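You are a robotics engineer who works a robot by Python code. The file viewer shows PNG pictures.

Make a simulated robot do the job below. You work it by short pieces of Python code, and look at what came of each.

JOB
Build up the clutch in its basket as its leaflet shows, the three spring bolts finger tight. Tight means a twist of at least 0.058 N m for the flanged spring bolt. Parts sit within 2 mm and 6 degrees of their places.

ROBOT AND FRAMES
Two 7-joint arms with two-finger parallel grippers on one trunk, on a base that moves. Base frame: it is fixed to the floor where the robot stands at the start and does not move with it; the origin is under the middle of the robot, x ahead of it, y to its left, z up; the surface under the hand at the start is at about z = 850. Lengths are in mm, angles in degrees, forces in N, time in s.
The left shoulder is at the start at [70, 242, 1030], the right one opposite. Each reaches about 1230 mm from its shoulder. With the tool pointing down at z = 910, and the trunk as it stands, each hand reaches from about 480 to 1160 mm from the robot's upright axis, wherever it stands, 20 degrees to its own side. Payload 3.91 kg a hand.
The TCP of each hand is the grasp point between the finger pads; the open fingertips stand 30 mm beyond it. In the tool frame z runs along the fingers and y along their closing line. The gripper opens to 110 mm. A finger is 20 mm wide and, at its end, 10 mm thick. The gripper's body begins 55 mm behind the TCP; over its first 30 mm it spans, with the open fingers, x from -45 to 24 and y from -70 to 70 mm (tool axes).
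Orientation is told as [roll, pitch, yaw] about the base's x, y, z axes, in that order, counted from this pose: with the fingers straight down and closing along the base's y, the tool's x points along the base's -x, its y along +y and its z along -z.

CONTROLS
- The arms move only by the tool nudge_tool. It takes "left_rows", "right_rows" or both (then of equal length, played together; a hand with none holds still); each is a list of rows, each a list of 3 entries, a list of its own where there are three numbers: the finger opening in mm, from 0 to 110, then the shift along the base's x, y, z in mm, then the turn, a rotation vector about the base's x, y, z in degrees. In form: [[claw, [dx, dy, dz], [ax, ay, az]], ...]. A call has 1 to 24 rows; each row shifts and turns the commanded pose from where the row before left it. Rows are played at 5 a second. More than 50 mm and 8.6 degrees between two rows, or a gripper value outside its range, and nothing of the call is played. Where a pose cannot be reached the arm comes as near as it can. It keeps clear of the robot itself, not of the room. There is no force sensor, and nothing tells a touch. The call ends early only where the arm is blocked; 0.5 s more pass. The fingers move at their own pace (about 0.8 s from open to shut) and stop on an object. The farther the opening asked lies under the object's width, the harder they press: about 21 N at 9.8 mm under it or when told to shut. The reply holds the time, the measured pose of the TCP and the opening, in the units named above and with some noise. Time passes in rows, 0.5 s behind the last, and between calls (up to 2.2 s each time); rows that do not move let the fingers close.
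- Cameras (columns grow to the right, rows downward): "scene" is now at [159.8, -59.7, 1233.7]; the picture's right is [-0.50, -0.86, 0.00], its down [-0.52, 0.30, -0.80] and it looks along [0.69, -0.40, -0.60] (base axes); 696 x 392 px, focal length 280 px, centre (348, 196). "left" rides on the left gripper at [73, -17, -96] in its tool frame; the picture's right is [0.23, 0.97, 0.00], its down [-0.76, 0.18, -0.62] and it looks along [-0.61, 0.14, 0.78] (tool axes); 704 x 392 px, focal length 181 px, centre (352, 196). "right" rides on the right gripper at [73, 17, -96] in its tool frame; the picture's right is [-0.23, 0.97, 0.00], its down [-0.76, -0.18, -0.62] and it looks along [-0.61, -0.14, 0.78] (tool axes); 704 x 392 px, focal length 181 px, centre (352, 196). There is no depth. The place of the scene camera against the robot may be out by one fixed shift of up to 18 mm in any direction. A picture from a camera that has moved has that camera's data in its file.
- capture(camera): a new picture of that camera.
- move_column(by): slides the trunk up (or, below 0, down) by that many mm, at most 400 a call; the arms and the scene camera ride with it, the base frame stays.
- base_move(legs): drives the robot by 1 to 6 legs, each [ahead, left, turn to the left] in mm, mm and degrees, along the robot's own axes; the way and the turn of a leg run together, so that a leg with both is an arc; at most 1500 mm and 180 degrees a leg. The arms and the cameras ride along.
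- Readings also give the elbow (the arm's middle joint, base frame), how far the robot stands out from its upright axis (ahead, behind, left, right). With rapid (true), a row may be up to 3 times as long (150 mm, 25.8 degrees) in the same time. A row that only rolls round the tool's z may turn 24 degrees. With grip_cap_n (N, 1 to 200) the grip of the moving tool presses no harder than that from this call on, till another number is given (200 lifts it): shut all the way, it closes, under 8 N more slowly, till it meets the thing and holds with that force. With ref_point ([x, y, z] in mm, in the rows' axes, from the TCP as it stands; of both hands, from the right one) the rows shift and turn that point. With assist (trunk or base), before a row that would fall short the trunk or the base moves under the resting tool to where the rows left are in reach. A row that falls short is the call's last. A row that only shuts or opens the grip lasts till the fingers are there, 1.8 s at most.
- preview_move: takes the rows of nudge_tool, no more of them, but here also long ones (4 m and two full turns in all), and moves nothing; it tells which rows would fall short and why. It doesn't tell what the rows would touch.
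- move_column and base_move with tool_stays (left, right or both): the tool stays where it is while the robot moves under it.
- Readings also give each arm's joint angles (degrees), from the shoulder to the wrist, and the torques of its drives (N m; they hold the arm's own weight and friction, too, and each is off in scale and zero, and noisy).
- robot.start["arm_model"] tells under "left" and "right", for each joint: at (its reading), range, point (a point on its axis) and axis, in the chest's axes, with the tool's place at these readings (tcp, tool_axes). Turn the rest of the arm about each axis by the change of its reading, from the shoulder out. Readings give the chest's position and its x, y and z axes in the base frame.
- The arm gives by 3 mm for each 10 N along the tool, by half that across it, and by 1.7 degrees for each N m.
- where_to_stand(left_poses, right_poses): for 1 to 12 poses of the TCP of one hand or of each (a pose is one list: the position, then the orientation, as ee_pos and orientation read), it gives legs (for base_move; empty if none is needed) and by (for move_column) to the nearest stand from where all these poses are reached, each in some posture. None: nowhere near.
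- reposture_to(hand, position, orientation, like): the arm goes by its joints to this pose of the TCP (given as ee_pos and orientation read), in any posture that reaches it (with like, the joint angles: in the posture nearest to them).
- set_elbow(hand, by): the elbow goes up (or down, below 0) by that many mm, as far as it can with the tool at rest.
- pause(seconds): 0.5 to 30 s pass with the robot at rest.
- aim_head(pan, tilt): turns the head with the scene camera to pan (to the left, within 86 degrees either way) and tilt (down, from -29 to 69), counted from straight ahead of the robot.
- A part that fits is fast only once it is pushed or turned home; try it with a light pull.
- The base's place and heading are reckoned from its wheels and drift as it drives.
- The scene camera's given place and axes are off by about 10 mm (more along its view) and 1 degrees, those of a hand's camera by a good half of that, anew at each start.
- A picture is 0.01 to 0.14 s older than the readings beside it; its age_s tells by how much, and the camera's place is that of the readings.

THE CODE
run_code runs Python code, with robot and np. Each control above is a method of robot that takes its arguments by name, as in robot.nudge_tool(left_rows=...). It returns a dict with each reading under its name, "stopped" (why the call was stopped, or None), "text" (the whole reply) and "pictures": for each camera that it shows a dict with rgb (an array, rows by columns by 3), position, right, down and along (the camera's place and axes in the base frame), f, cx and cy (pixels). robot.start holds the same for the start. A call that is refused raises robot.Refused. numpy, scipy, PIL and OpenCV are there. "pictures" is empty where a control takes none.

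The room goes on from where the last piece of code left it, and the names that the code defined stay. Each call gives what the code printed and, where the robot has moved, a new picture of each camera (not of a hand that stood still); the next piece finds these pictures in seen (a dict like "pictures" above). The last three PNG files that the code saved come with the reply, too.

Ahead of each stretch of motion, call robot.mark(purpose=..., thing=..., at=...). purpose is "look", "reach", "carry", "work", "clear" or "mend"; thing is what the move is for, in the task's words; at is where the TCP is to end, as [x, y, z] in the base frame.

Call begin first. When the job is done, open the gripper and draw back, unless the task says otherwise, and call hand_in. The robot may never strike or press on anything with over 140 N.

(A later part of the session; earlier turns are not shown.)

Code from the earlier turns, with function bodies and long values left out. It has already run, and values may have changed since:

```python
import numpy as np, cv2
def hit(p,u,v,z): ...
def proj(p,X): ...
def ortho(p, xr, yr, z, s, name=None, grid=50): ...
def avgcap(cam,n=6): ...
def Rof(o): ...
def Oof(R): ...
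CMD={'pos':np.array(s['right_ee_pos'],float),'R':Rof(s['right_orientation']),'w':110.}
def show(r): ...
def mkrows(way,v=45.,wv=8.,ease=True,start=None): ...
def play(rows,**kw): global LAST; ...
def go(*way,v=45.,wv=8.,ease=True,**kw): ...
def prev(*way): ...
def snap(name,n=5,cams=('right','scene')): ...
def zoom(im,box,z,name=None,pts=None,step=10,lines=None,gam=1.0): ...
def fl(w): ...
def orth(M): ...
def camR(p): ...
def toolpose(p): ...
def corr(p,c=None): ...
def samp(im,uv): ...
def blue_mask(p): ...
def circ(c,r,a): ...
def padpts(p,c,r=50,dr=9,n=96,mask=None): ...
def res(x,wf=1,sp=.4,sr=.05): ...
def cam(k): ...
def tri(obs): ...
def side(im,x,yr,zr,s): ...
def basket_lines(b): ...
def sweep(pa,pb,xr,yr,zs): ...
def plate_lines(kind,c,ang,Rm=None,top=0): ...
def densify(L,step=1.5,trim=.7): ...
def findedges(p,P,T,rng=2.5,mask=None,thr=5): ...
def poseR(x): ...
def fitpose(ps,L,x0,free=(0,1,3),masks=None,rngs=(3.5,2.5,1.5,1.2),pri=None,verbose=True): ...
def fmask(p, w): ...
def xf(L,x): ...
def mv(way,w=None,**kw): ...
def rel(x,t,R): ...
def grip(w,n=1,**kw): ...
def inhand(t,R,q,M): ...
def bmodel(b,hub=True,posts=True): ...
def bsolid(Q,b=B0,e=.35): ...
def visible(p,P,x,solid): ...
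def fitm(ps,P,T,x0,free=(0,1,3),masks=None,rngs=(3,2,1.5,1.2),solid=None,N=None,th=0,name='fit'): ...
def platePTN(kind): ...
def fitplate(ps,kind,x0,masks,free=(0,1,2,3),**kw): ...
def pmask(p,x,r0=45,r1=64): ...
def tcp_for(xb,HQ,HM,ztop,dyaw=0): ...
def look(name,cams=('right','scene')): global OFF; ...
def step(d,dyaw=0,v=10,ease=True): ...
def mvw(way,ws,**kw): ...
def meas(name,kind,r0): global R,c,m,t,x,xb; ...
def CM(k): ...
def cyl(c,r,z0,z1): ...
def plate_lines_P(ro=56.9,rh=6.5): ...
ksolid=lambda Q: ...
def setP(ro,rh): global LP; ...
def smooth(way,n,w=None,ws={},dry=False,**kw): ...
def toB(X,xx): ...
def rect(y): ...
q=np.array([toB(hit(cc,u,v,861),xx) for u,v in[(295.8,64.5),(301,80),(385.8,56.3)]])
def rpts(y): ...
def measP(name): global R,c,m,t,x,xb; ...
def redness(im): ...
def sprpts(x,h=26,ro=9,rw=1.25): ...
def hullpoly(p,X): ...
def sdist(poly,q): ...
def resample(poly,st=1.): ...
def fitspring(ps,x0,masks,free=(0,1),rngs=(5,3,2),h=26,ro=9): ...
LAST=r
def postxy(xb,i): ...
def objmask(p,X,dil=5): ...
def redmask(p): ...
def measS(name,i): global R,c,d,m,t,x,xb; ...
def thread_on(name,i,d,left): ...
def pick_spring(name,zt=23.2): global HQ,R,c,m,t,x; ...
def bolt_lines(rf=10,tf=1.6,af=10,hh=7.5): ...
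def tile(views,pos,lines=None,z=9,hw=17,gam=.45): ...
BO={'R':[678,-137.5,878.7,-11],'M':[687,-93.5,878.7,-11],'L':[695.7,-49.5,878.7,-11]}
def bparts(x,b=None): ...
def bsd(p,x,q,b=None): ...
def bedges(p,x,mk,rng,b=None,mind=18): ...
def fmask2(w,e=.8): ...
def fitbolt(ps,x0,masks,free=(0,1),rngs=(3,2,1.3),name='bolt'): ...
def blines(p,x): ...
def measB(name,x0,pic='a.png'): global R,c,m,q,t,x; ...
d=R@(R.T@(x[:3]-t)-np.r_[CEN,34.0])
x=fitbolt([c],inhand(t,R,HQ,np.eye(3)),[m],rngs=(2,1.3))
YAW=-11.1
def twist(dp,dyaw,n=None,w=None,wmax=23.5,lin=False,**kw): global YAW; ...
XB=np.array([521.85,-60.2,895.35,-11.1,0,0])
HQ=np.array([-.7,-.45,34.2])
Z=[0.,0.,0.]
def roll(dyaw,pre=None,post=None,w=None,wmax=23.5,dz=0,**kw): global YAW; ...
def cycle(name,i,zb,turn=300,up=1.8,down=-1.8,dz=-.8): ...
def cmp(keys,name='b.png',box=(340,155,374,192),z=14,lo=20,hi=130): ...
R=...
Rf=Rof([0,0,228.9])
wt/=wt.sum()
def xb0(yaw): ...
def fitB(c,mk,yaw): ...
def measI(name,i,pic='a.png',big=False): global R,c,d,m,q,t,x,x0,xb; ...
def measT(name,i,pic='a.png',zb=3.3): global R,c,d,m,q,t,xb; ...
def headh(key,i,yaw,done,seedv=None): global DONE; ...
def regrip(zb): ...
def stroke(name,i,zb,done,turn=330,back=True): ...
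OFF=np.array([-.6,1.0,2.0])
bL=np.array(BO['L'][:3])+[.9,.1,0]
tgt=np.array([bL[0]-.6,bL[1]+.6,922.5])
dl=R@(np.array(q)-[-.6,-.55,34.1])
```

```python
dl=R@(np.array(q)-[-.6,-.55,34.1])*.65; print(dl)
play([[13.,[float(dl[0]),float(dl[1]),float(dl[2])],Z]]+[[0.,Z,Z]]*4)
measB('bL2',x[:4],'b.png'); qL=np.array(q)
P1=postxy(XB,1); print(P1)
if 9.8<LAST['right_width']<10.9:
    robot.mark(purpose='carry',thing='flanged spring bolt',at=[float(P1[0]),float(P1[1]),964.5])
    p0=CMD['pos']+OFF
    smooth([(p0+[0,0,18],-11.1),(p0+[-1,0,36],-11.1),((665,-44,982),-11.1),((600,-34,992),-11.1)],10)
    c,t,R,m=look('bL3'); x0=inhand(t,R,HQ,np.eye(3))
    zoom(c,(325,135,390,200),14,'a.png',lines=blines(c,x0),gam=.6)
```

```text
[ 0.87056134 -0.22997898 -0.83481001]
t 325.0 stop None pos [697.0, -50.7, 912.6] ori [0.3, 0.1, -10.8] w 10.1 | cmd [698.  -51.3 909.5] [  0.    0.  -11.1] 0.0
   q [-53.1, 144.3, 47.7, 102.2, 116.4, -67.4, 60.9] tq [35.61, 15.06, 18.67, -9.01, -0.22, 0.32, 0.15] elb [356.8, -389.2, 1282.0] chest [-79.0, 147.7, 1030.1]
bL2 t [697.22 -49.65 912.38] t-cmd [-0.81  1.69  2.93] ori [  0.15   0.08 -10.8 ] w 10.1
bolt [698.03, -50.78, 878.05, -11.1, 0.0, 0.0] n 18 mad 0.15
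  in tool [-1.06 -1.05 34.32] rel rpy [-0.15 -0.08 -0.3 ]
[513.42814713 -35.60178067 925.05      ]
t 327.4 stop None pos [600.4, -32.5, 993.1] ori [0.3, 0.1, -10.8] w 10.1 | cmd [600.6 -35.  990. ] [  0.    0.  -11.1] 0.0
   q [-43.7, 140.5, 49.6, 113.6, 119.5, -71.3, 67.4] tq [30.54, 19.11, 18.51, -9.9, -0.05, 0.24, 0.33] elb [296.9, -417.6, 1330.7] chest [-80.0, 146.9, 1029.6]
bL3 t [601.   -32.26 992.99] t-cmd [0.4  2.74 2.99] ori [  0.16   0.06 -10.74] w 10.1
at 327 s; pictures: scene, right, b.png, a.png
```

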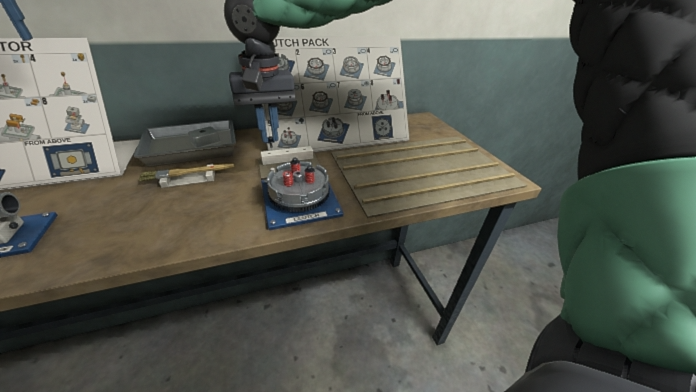

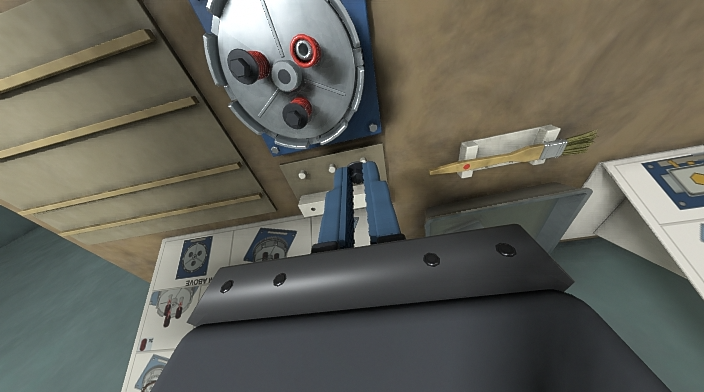

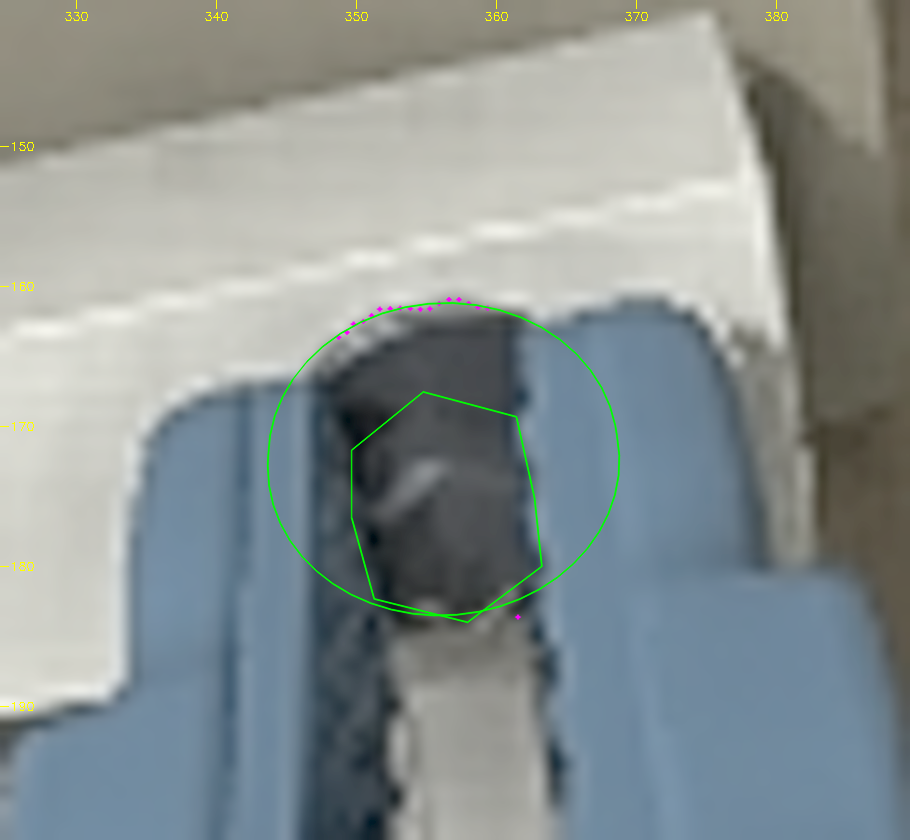

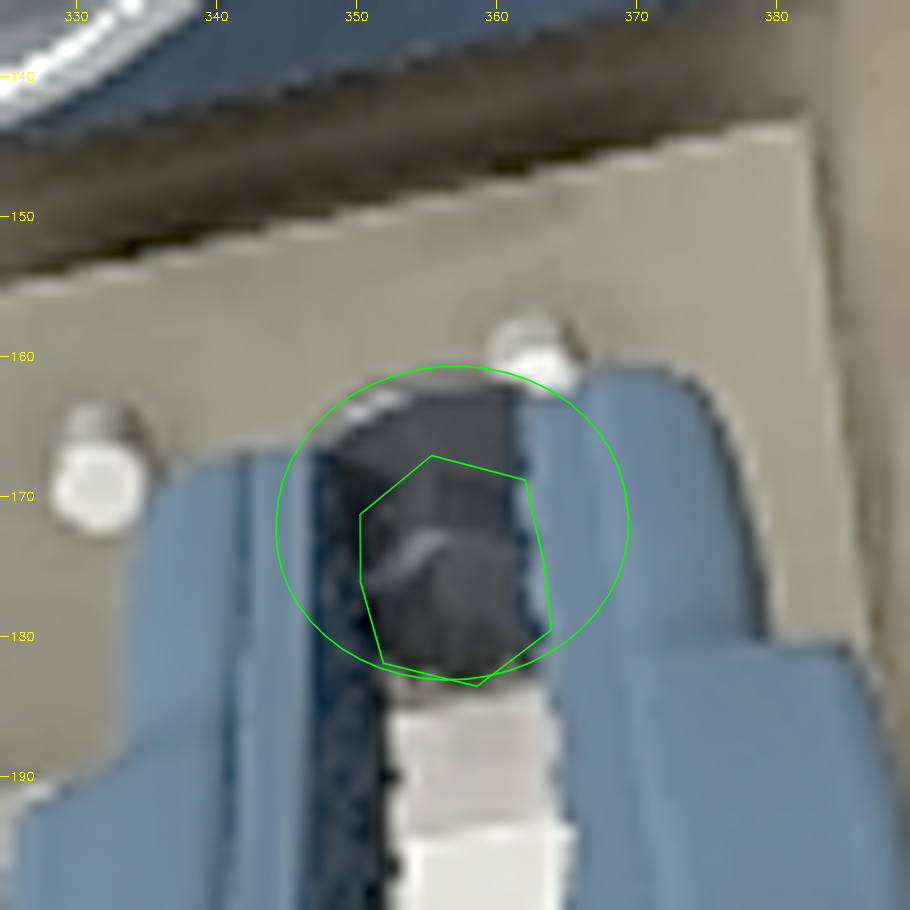

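```python
HQ=np.array([-.95,-.5,34.2])
P1c=postxy([519.6,-59.7,895.4,-11.1],1); OFF=np.array([-1.0,1.6,1.6])
tg=np.array([P1c[0],P1c[1],P1c[2]+34.2+22.0]); tg[:2]-=(Rf@HQ)[:2]
dp=tg-OFF-CMD['pos']; print(dp)
rows=[[0.,[float(a*k) for a in dp],[0.,0.,float(240*k)]] for k in wt]+[[0.,[0,0,-22.],Z]]+[[0.,Z,[0,0,-33.]]]*10
pr=robot.preview_move(right_rows=rows)['text']; print(pr)
if 'every row' in pr:
    twist(dp,240,n=13,rapid=True)
    measI('bL4',1,big=True); print(YAW)
```

```text
[-87.42056469  -1.31458307 -10.3       ]
every row is in reach
t 330.6 stop None pos [512.6, -34.3, 983.2] ori [0.1, -0.1, -130.6] w 10.1 | cmd [513.2 -36.3 979.7] [   0.     0.  -131.1] 0.0
   q [-53.8, 130.4, 66.4, 125.2, 111.0, -81.5, -160.1] tq [27.88, 18.14, 18.46, -8.34, -0.14, 0.52, 0.32] elb [291.3, -485.6, 1240.2] chest [-80.5, 146.8, 1028.2]
    right joints allow a turn about the tool's z of: [340.0, -10.0]
bL4 t [511.64 -34.24 983.01] t-cmd [-1.54  2.07  3.31] ori [ 1.5000e-01 -5.0000e-02 -1.3079e+02] w 10.1
fit [519.88, -59.5, 895.79, -11.1, 0.0, 0.0] n 334 mad 0.15
post - flange top [  0.77  -0.19 -23.32] post in tool [-0.57  0.15 57.53]
228.9
at 331 s; pictures: scene, right, a.png, b.png
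```

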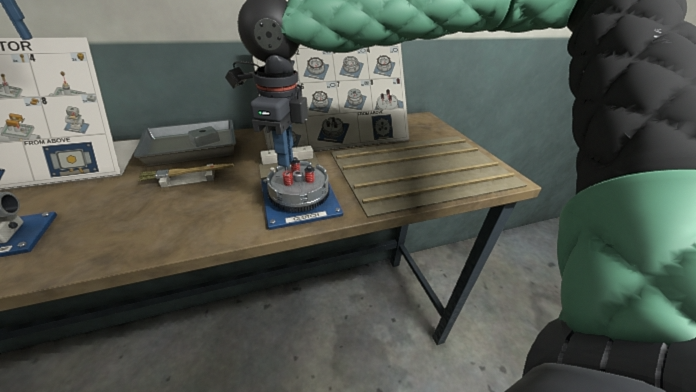

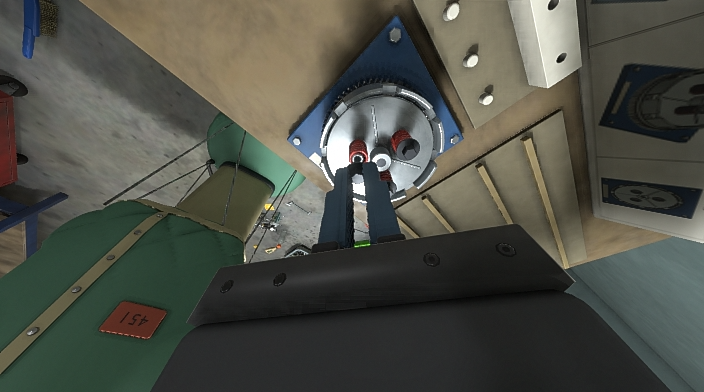

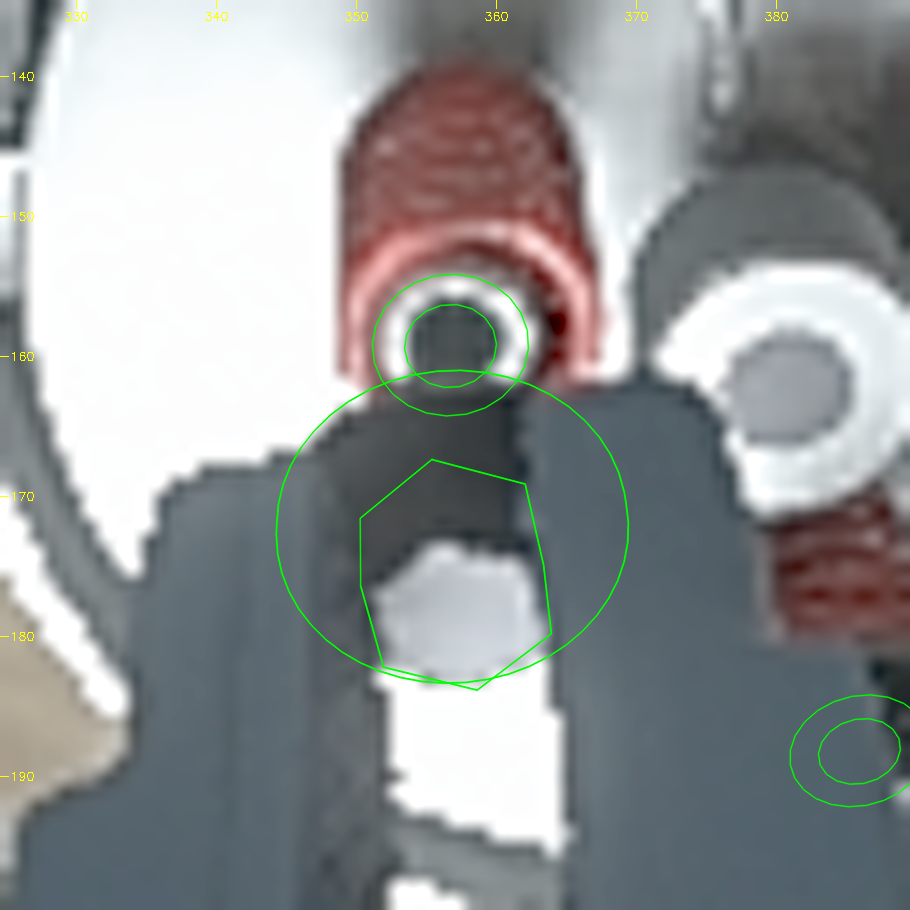

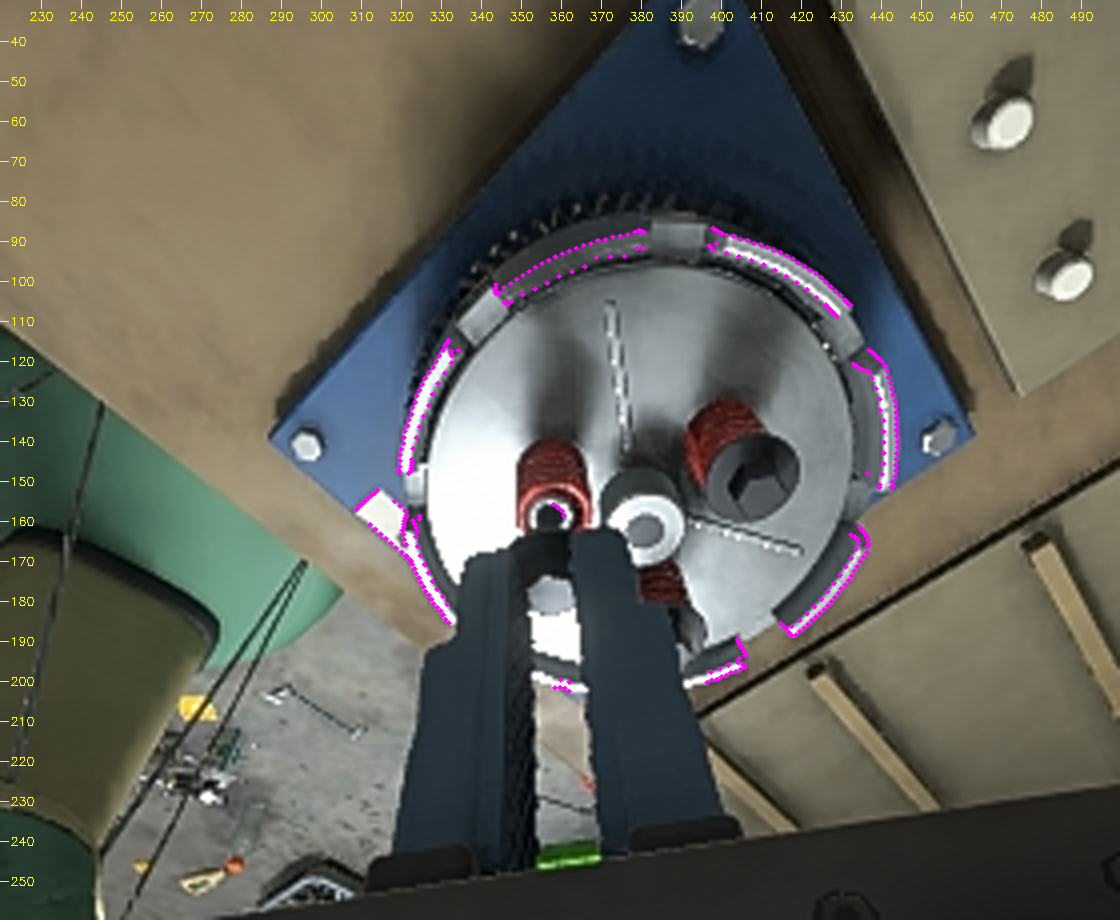

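```python
dl=np.array([d[0]*.9,d[1]*.9,d[2]+16.6])
play([[0.,[float(a*k) for a in dl],Z] for k in(.4,.4,.2)])
measI('bL5',1)
```

```text
t 331.5 stop None pos [513.7, -34.0, 976.4] ori [0.1, -0.1, -130.7] w 10.1 | cmd [513.9 -36.5 973. ] [   0.     0.  -131.1] 0.0
   q [-51.8, 131.2, 62.9, 125.3, 111.3, -79.1, -160.7] tq [27.35, 19.59, 19.28, -7.01, -0.11, 0.64, 0.22] elb [291.5, -481.0, 1253.4] chest [-79.3, 146.8, 1031.3]
bL5 t [513.54 -34.68 976.4 ] t-cmd [-0.33  1.8   3.42] ori [ 1.5000e-01 -3.0000e-02 -1.3079e+02] w 10.1
fit [519.84, -59.32, 895.82, -11.1, 0.0, 0.0] n 321 mad 0.17
post - flange top [ -1.19   0.43 -16.68] post in tool [-1.39 -1.72 50.88]
at 332 s; pictures: scene, right, a.png
```

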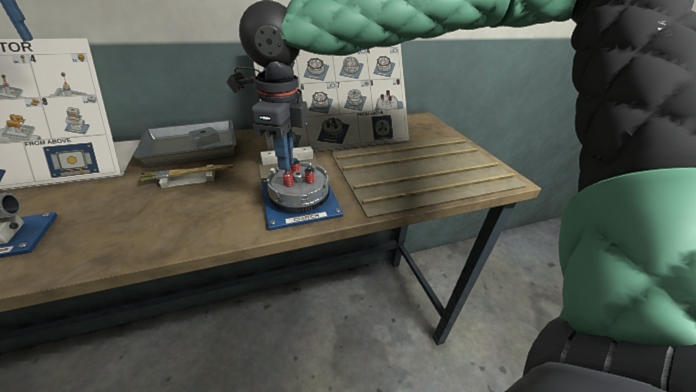

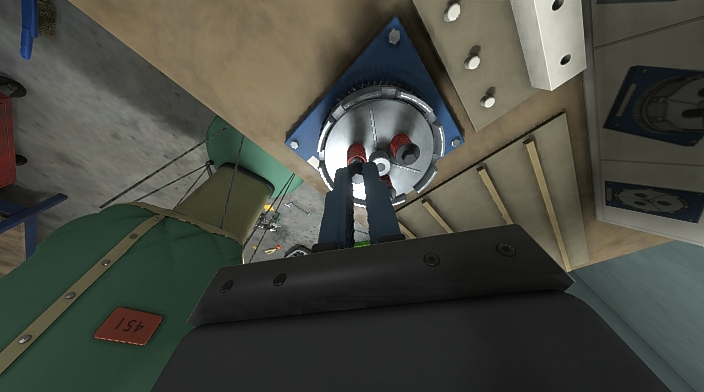

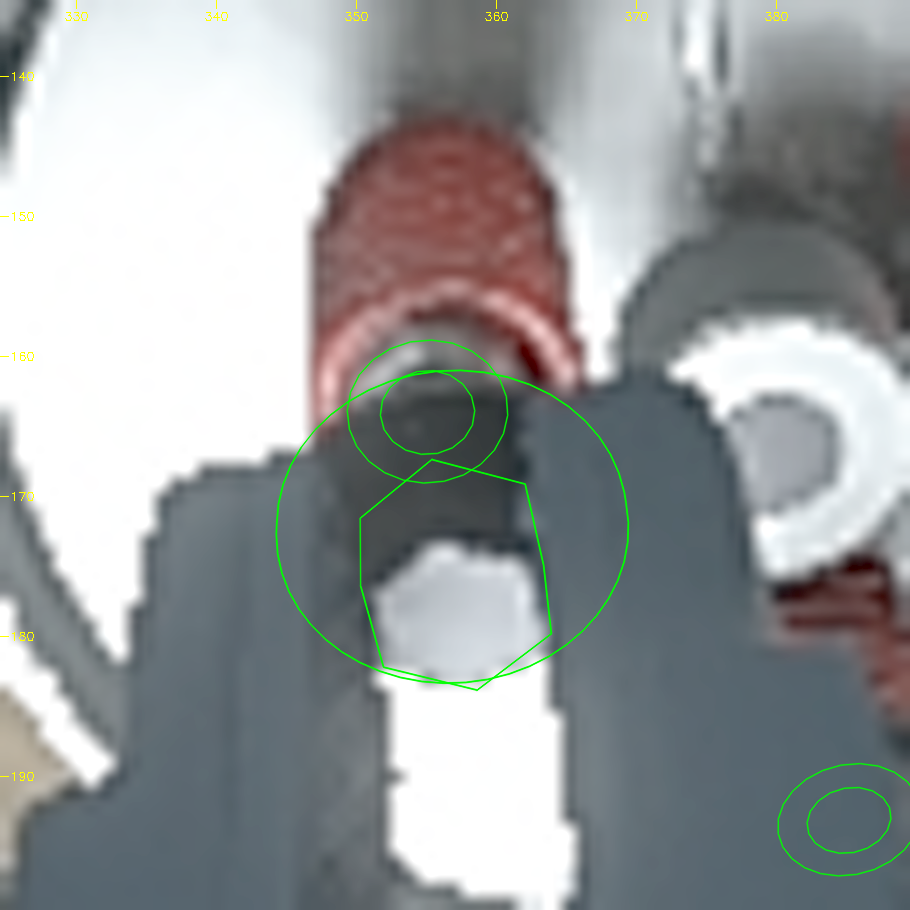

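```python
play([[0.,[float(d[0]*.5),float(d[1]*.5),-.4],Z],[0.,[0,0,-1.6],Z]])
measI('bL6',1)
```

```text
t 332.3 stop None pos [511.3, -35.3, 973.1] ori [0.1, -0.1, -130.7] w 10.1 | cmd [513.3 -36.3 971. ] [   0.     0.  -131.1] 0.0
   q [-51.9, 131.2, 62.8, 125.6, 111.0, -78.8, -160.5] tq [27.41, 18.55, 19.81, -8.07, 0.0, 0.31, 0.19] elb [288.6, -479.1, 1251.9] chest [-79.3, 146.7, 1031.3]
bL6 t [511.31 -34.79 973.6 ] t-cmd [-1.97  1.48  2.62] ori [ 1.0000e-01 -2.0000e-02 -1.3082e+02] w 10.1
fit [519.28, -59.64, 896.14, -11.1, 0.0, 0.0] n 323 mad 0.18
post - flange top [  0.51   0.18 -13.56] post in tool [-0.47 -0.25 47.76]
at 332 s; pictures: scene, right, a.png
```

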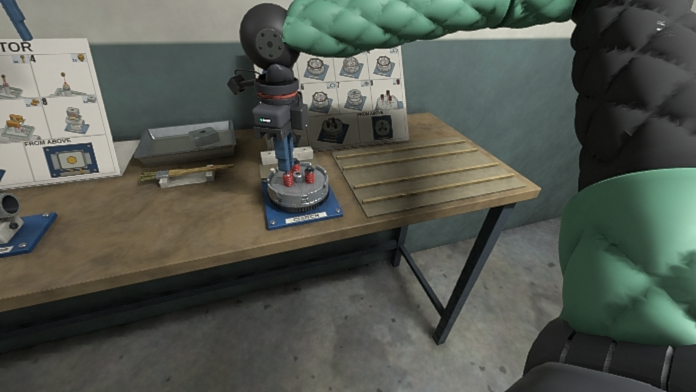

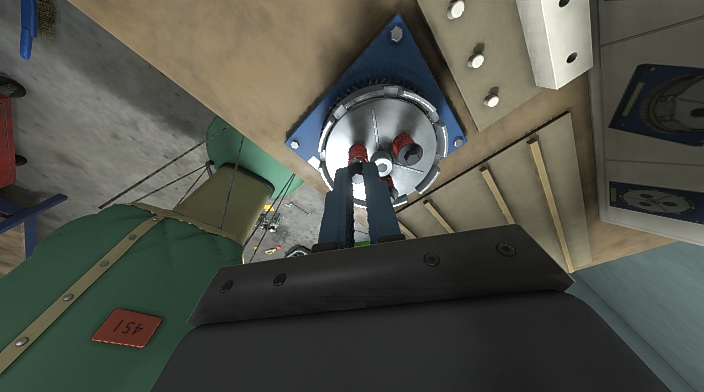

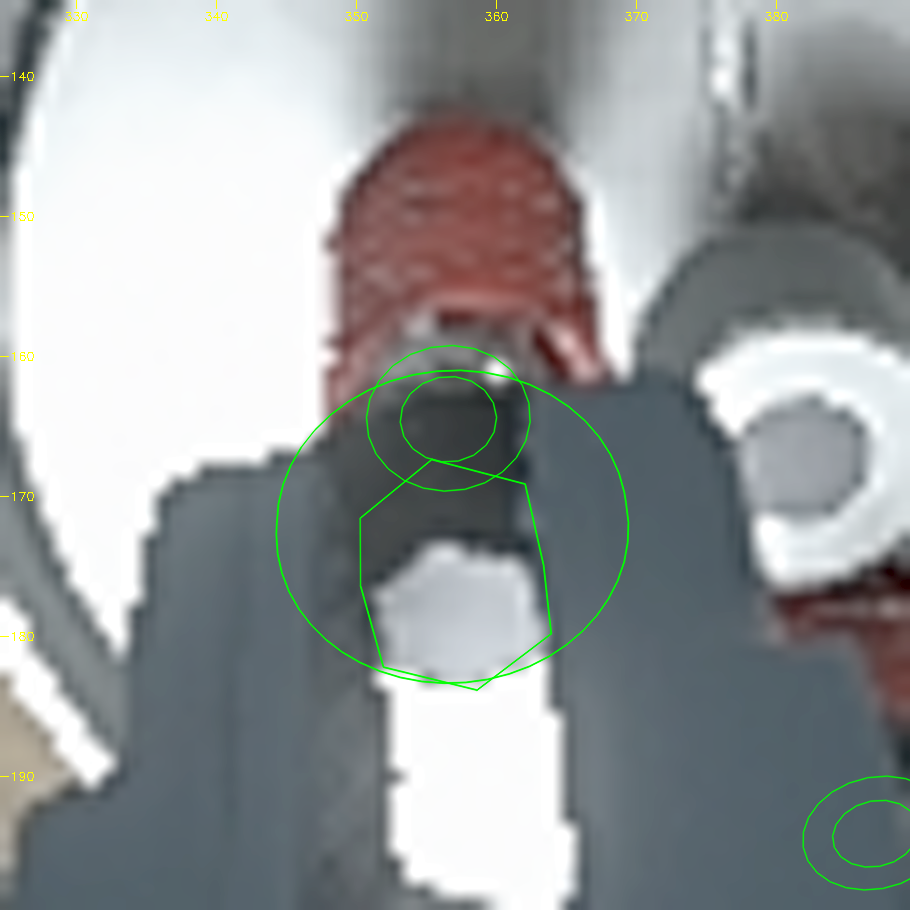

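```python
play([[0.,[.2,0.05,-1.6],Z],[0.,[0,0,-2.2],Z],[0.,[0,0,-2.2],Z],[0.,[0,0,-2.],Z],[0.,[0,0,-1.2],Z]])
measI('bL7',1); headh('bL7',1,YAW,[0,2])
```

```text
t 333.5 stop None pos [512.0, -34.8, 965.8] ori [0.1, -0.2, -130.7] w 10.1 | cmd [513.5 -36.2 961.8] [   0.     0.  -131.1] 0.0
   q [-52.3, 131.3, 62.3, 125.7, 110.4, -78.3, -160.3] tq [28.03, 17.74, 18.22, -7.05, -0.33, 0.63, 0.21] elb [292.0, -476.3, 1252.8] chest [-79.2, 146.7, 1031.3]
bL7 t [511.72 -35.28 965.48] t-cmd [-1.77  0.94  3.7 ] ori [ 5.0000e-02 -1.4000e-01 -1.3083e+02] w 10.1
fit [519.02, -59.9, 896.12, -11.1, 0.0, 0.0] n 311 mad 0.17
post - flange top [-0.09  0.45 -5.46] post in tool [-0.65 -0.87 39.66]
bL7 edge v 173.91 head top 14.37 flange top 6.47 post in tool [-0.65 -0.87 39.66] w 10.1
at 334 s; pictures: scene, right, a.png
```

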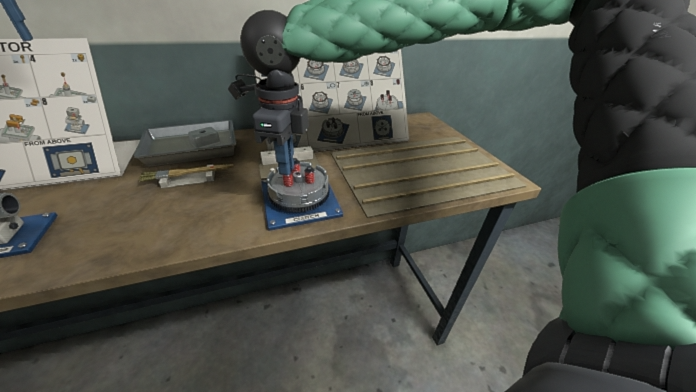

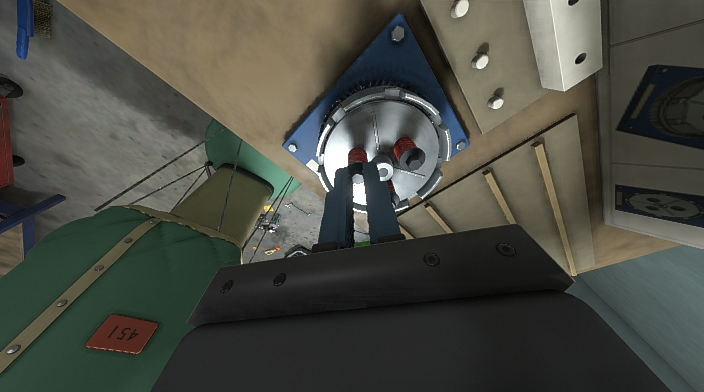

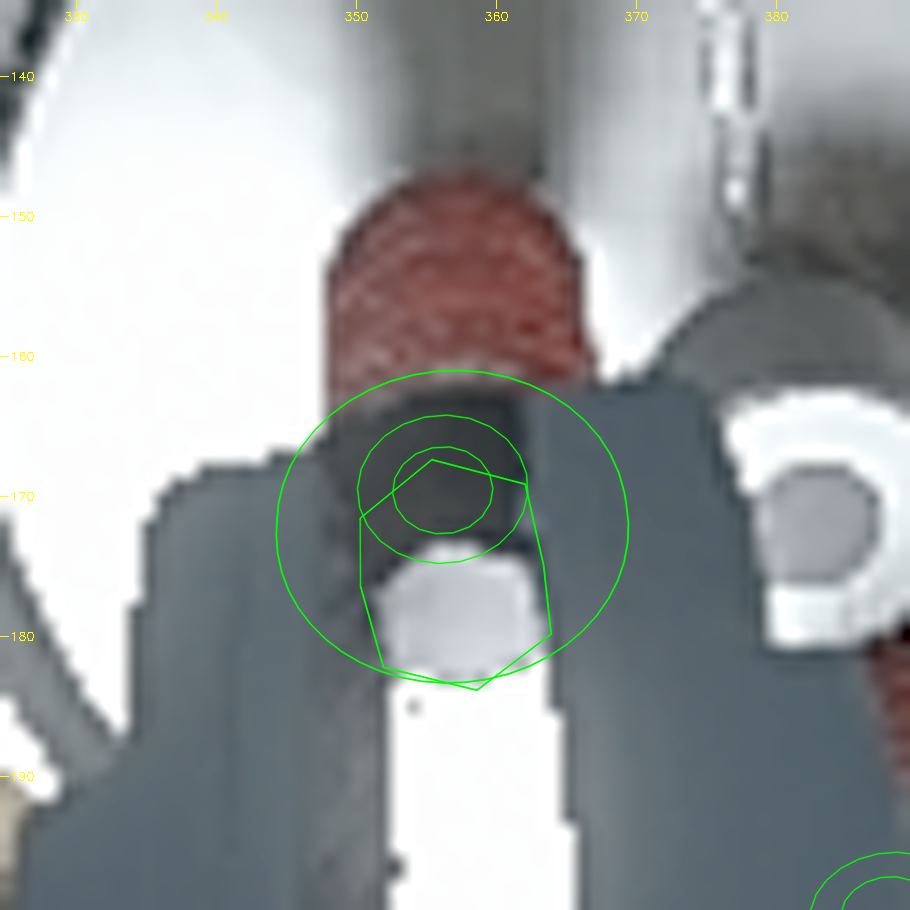

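```python
robot.mark(purpose='work',thing='flanged spring bolt',at=[512,-35,962])
roll(-330,pre=[[0.,[0,0,-1.2],Z]],wmax=21,dz=-.3)
measT('l1a',1,'a.png',zb=4.0); print(YAW)
```

```text
t 337.5 stop None pos [512.3, -35.3, 964.0] ori [0.2, -0.2, -100.5] w 10.1 | cmd [513.5 -36.2 960.3] [   0.     0.  -101.1] 0.0
   q [-35.3, 141.2, 40.7, 125.8, 119.9, -62.8, 162.0] tq [26.22, 20.46, 15.39, -9.52, -0.01, 1.21, -0.19] elb [254.9, -414.7, 1368.9] chest [-79.7, 147.2, 1031.6]
l1a t [512.69 -35.14 964.33] t-cmd [-0.79  1.08  4.05] ori [   0.2    -0.24 -100.63] w 10.1
fit [520.14, -60.34, 896.18, -11.1, 0.0, 0.0] n 338 mad 0.21
post in tool [-0.61 -0.98 38.45]
-101.1
at 337 s; pictures: scene, right, a.png
```

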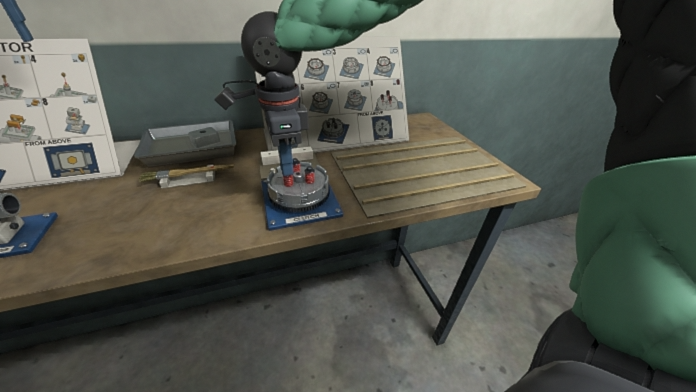

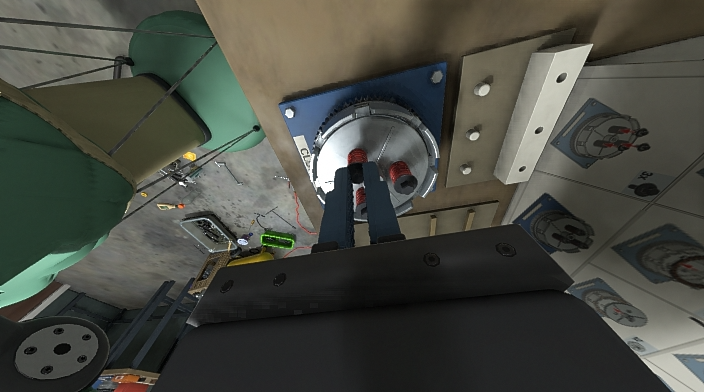

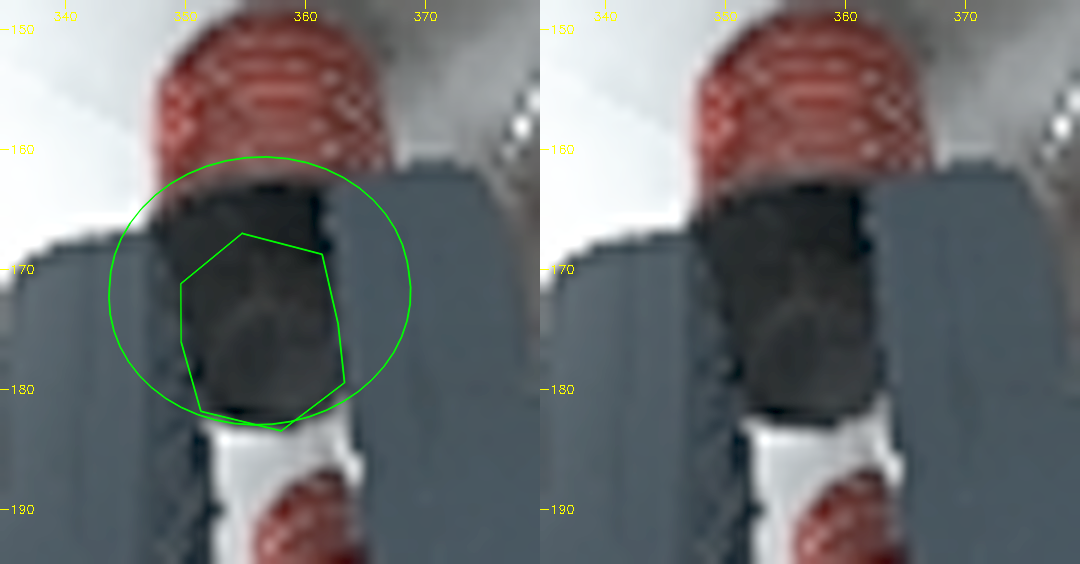

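```python
roll(330,pre=[[19.,[0,0,1.5],Z],[19.,[0,0,1.5],Z]],w=19)
measT('l1b',1,'a.png',zb=4.0); headh('l1b',1,YAW,[0,2])
```

```text
t 341.5 stop None pos [513.8, -34.1, 966.6] ori [0.1, -0.4, -130.4] w 19.5 | cmd [513.5 -36.2 963.3] [   0.     0.  -131.1] 19.0
   q [-53.9, 130.9, 64.2, 125.6, 109.8, -79.6, -160.2] tq [27.5, 18.74, 19.71, -7.99, 0.02, 0.46, 0.18] elb [297.6, -483.5, 1243.1] chest [-79.6, 147.0, 1031.7]
l1b t [512.77 -34.66 966.63] t-cmd [-0.71  1.56  3.35] ori [   0.27   -0.18 -130.58] w 19.5
fit [519.48, -59.51, 895.67, -11.1, 0.0, 0.0] n 318 mad 0.16
post in tool [-1.18 -1.33 41.25]
l1b edge v 172.83 head top 13.39 flange top 5.49 post in tool [-1.18 -1.33 41.25] w 19.5
at 341 s; pictures: scene, right, a.png
```

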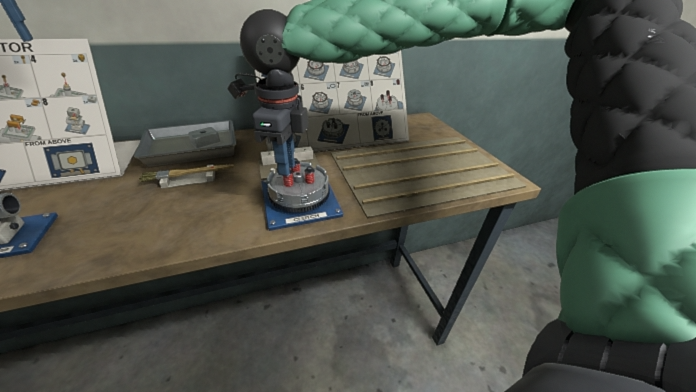

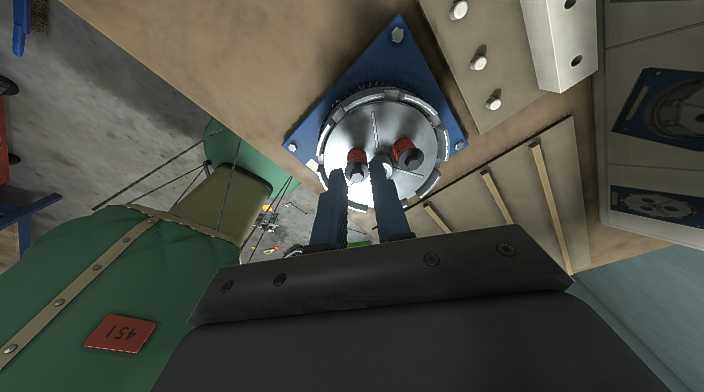

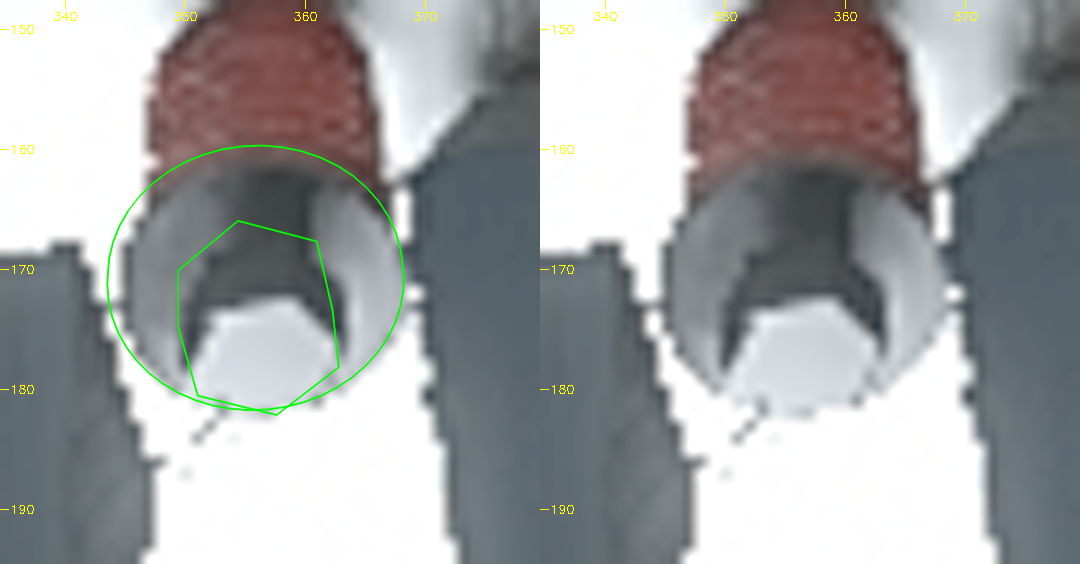

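```python
q=q+np.array([.1,.5,0])
stroke('l2',1,3.7,[0,2])
```

```text
off [-0.64 -0.15 -0.  ]
t 342.8 stop None pos [511.5, -35.3, 963.8] ori [0.0, -0.4, -130.5] w 9.1 | cmd [513.1 -36.3 960.1] [   0.     0.  -131.1] 0.0
   q [-54.0, 130.8, 64.1, 125.7, 109.7, -79.5, -160.2] tq [27.83, 17.22, 17.89, -8.6, -0.7, 0.53, 0.25] elb [294.8, -483.9, 1241.7] chest [-79.7, 146.8, 1031.8]
w after grip 9.1
t 346.6 stop None pos [511.9, -34.7, 963.2] ori [0.1, -0.3, -100.5] w 9.1 | cmd [513.1 -36.3 959.5] [   0.     0.  -101.1] 0.0
   q [-37.2, 139.6, 43.2, 125.8, 118.4, -64.8, 163.2] tq [25.99, 21.77, 19.1, -8.74, 0.54, 1.53, -0.26] elb [260.3, -424.6, 1354.7] chest [-79.6, 146.7, 1031.0]
l2a t [511.98 -35.34 963.05] t-cmd [-1.15  0.96  3.53] ori [   0.16   -0.27 -100.5 ] w 9.1
fit [519.51, -60.09, 896.05, -11.1, 0.0, 0.0] n 334 mad 0.24
post in tool [-0.14 -0.95 37.29]
t 350.6 stop None pos [512.0, -34.1, 967.3] ori [0.1, -0.3, -130.0] w 19.3 | cmd [513.1 -36.3 962.5] [   0.     0.  -131.1] 19.0
   q [-52.1, 131.4, 62.4, 125.6, 110.8, -78.4, -161.0] tq [27.71, 19.1, 19.4, -7.45, -0.05, 0.32, 0.21] elb [293.2, -481.2, 1250.3] chest [-81.0, 148.3, 1028.8]
l2b t [512.17 -33.92 967.65] t-cmd [-0.96  2.38  5.13] ori [-2.0000e-02 -2.4000e-01 -1.3004e+02] w 19.3
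fit [520.03, -59.92, 896.33, -11.1, 0.0, 0.0] n 322 mad 0.21
post in tool [-1.26  0.48 41.63]
l2b edge v 171.76 head top 12.68 flange top 4.78 post in tool [-1.26  0.48 41.63] w 19.3
at 351 s; pictures: scene, b.png, a.png
```

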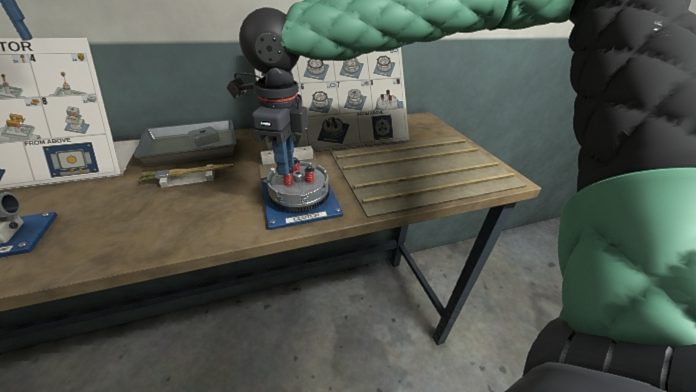

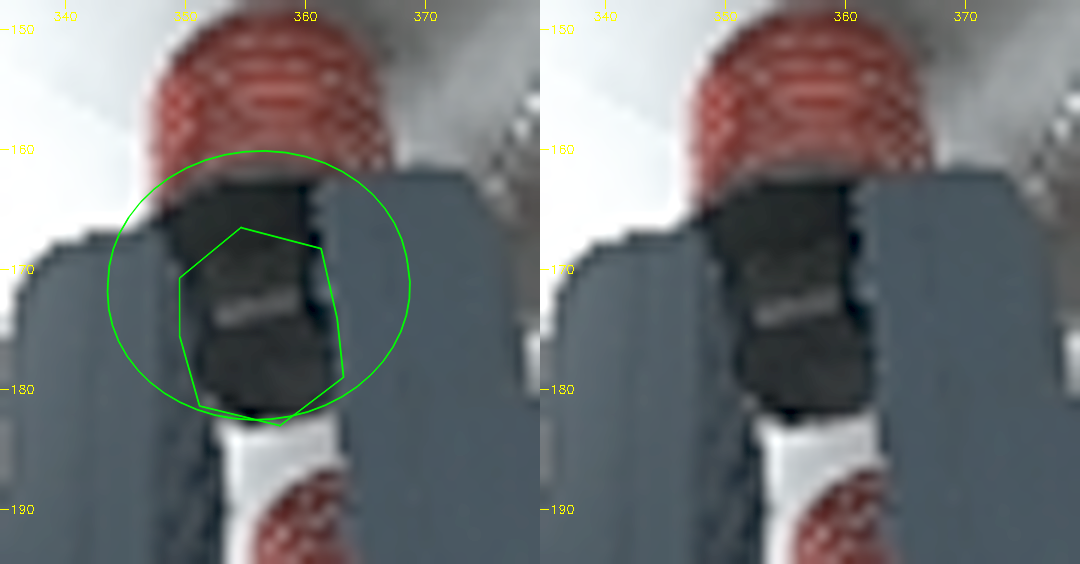

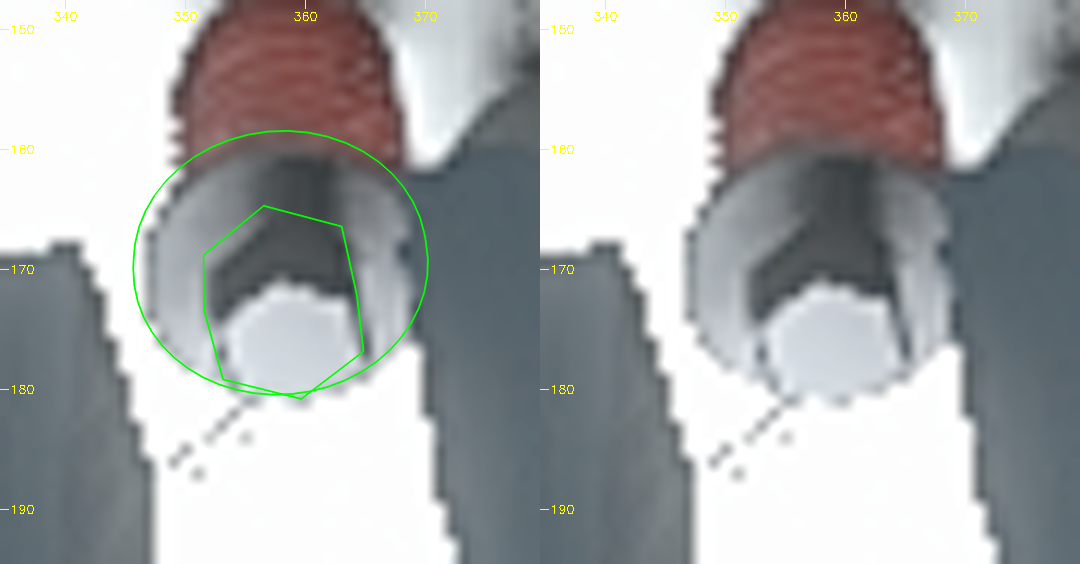

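```python
q=q+np.array([.1,.5,0])
stroke('l3',1,2.9,[0,2])
```

```text
off [ 0.7  -1.39  0.  ]
t 351.8 stop None pos [511.4, -35.3, 964.1] ori [0.4, -0.3, -130.6] w 10.5 | cmd [513.5 -37.1 958.9] [   0.     0.  -131.1] 0.0
   q [-52.1, 131.4, 62.1, 125.8, 110.2, -78.2, -160.3] tq [27.45, 17.87, 18.7, -7.79, -0.32, 0.47, 0.24] elb [290.1, -478.7, 1249.2] chest [-81.1, 148.2, 1028.8]
w after grip 10.5
t 355.7 stop None pos [513.1, -34.2, 963.2] ori [0.2, -0.1, -100.6] w 10.5 | cmd [513.5 -37.1 958.3] [   0.     0.  -101.1] 0.0
   q [-37.8, 139.1, 43.9, 125.8, 118.0, -65.2, 163.6] tq [25.49, 20.12, 16.27, -8.83, -0.33, 0.59, 0.14] elb [261.0, -428.4, 1351.0] chest [-80.4, 147.1, 1030.7]
l3a t [512.42 -34.91 963.15] t-cmd [-1.09  2.15  4.83] ori [ 2.0000e-02 -1.7000e-01 -1.0077e+02] w 10.5
fit [519.8, -59.9, 896.05, -11.1, 0.0, 0.0] n 336 mad 0.25
post in tool [-0.47 -0.97 37.4 ]
t 359.8 stop None pos [512.1, -34.5, 966.4] ori [0.0, -0.2, -130.0] w 18.9 | cmd [513.5 -37.1 961.3] [   0.     0.  -131.1] 19.0
   q [-52.3, 131.4, 62.4, 125.7, 110.6, -78.3, -161.0] tq [26.85, 18.07, 19.1, -6.64, -0.19, 0.28, 0.31] elb [289.3, -477.1, 1253.2] chest [-81.7, 147.3, 1029.5]
l3b t [511.98 -34.01 966.44] t-cmd [-1.53  3.05  5.12] ori [ 3.000e-02 -2.300e-01 -1.301e+02] w 18.9
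fit [519.54, -60.27, 895.97, -11.1, 0.0, 0.0] n 325 mad 0.19
post in tool [-1.66  0.39 40.79]
l3b edge v 171.90 head top 11.38 flange top 3.48 post in tool [-1.66  0.39 40.79] w 18.9
at 360 s; pictures: scene, b.png, a.png
```

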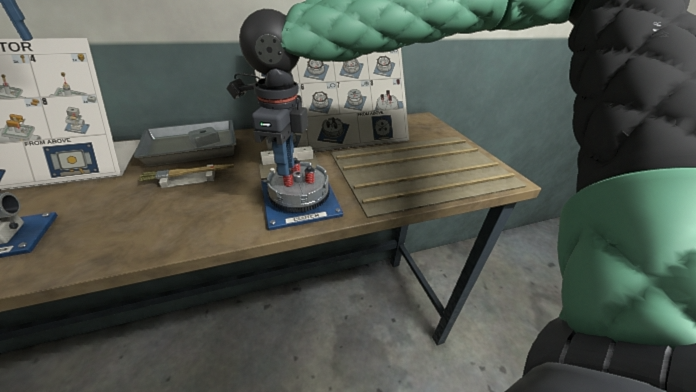

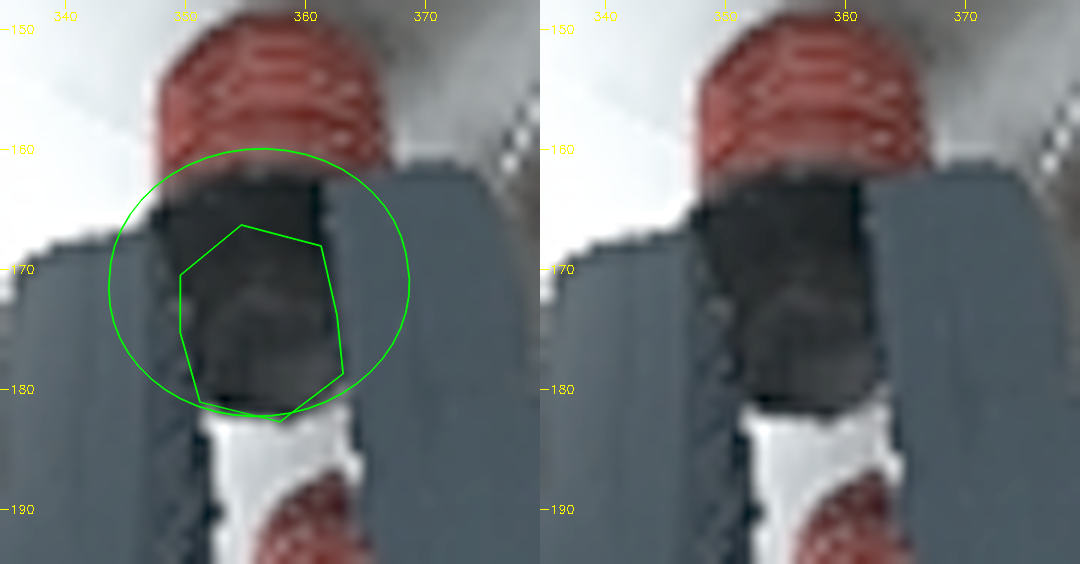

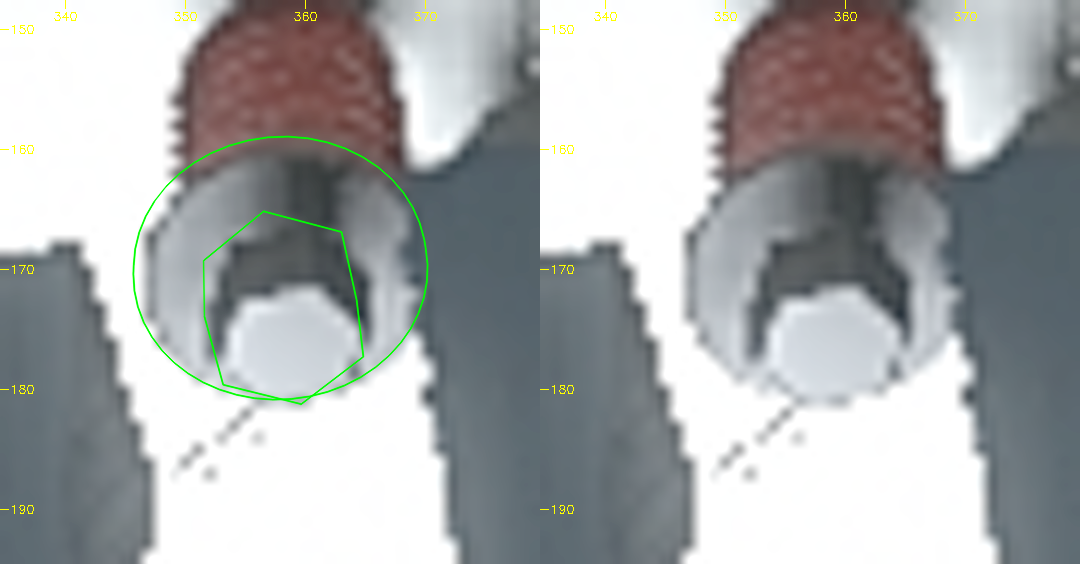

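```python
q=q+np.array([.1,.5,0])
stroke('l4',1,2.0,[0,2],back=False)
```

```text
off [ 0.37 -1.63  0.  ]
t 361.4 stop None pos [511.3, -36.0, 962.9] ori [0.3, -0.2, -130.1] w 9.2 | cmd [513.7 -38.  957.7] [   0.     0.  -131.1] 0.0
   q [-52.3, 131.3, 62.1, 125.9, 110.0, -78.2, -160.8] tq [28.15, 17.3, 19.44, -8.91, -0.4, 0.48, 0.23] elb [289.8, -481.8, 1250.8] chest [-81.8, 147.3, 1029.5]
w after grip 9.2
t 365.2 stop None pos [511.8, -36.1, 962.6] ori [0.3, 0.2, -100.3] w 9.2 | cmd [513.7 -38.  957.1] [   0.     0.  -101.1] 0.0
   q [-35.6, 140.6, 41.1, 126.0, 119.4, -62.8, 162.0] tq [26.24, 19.17, 15.34, -8.82, -0.29, -0.02, 0.01] elb [254.0, -421.0, 1365.7] chest [-80.1, 147.9, 1028.7]
l4a t [512.08 -35.81 962.22] t-cmd [-1.64  2.16  5.09] ori [   0.3     0.22 -100.31] w 9.2
fit [519.82, -60.04, 896.43, -11.1, 0.0, 0.0] n 341 mad 0.27
post in tool [ 0.1  -0.93 36.09]
at 365 s; pictures: scene, right, b.png
```

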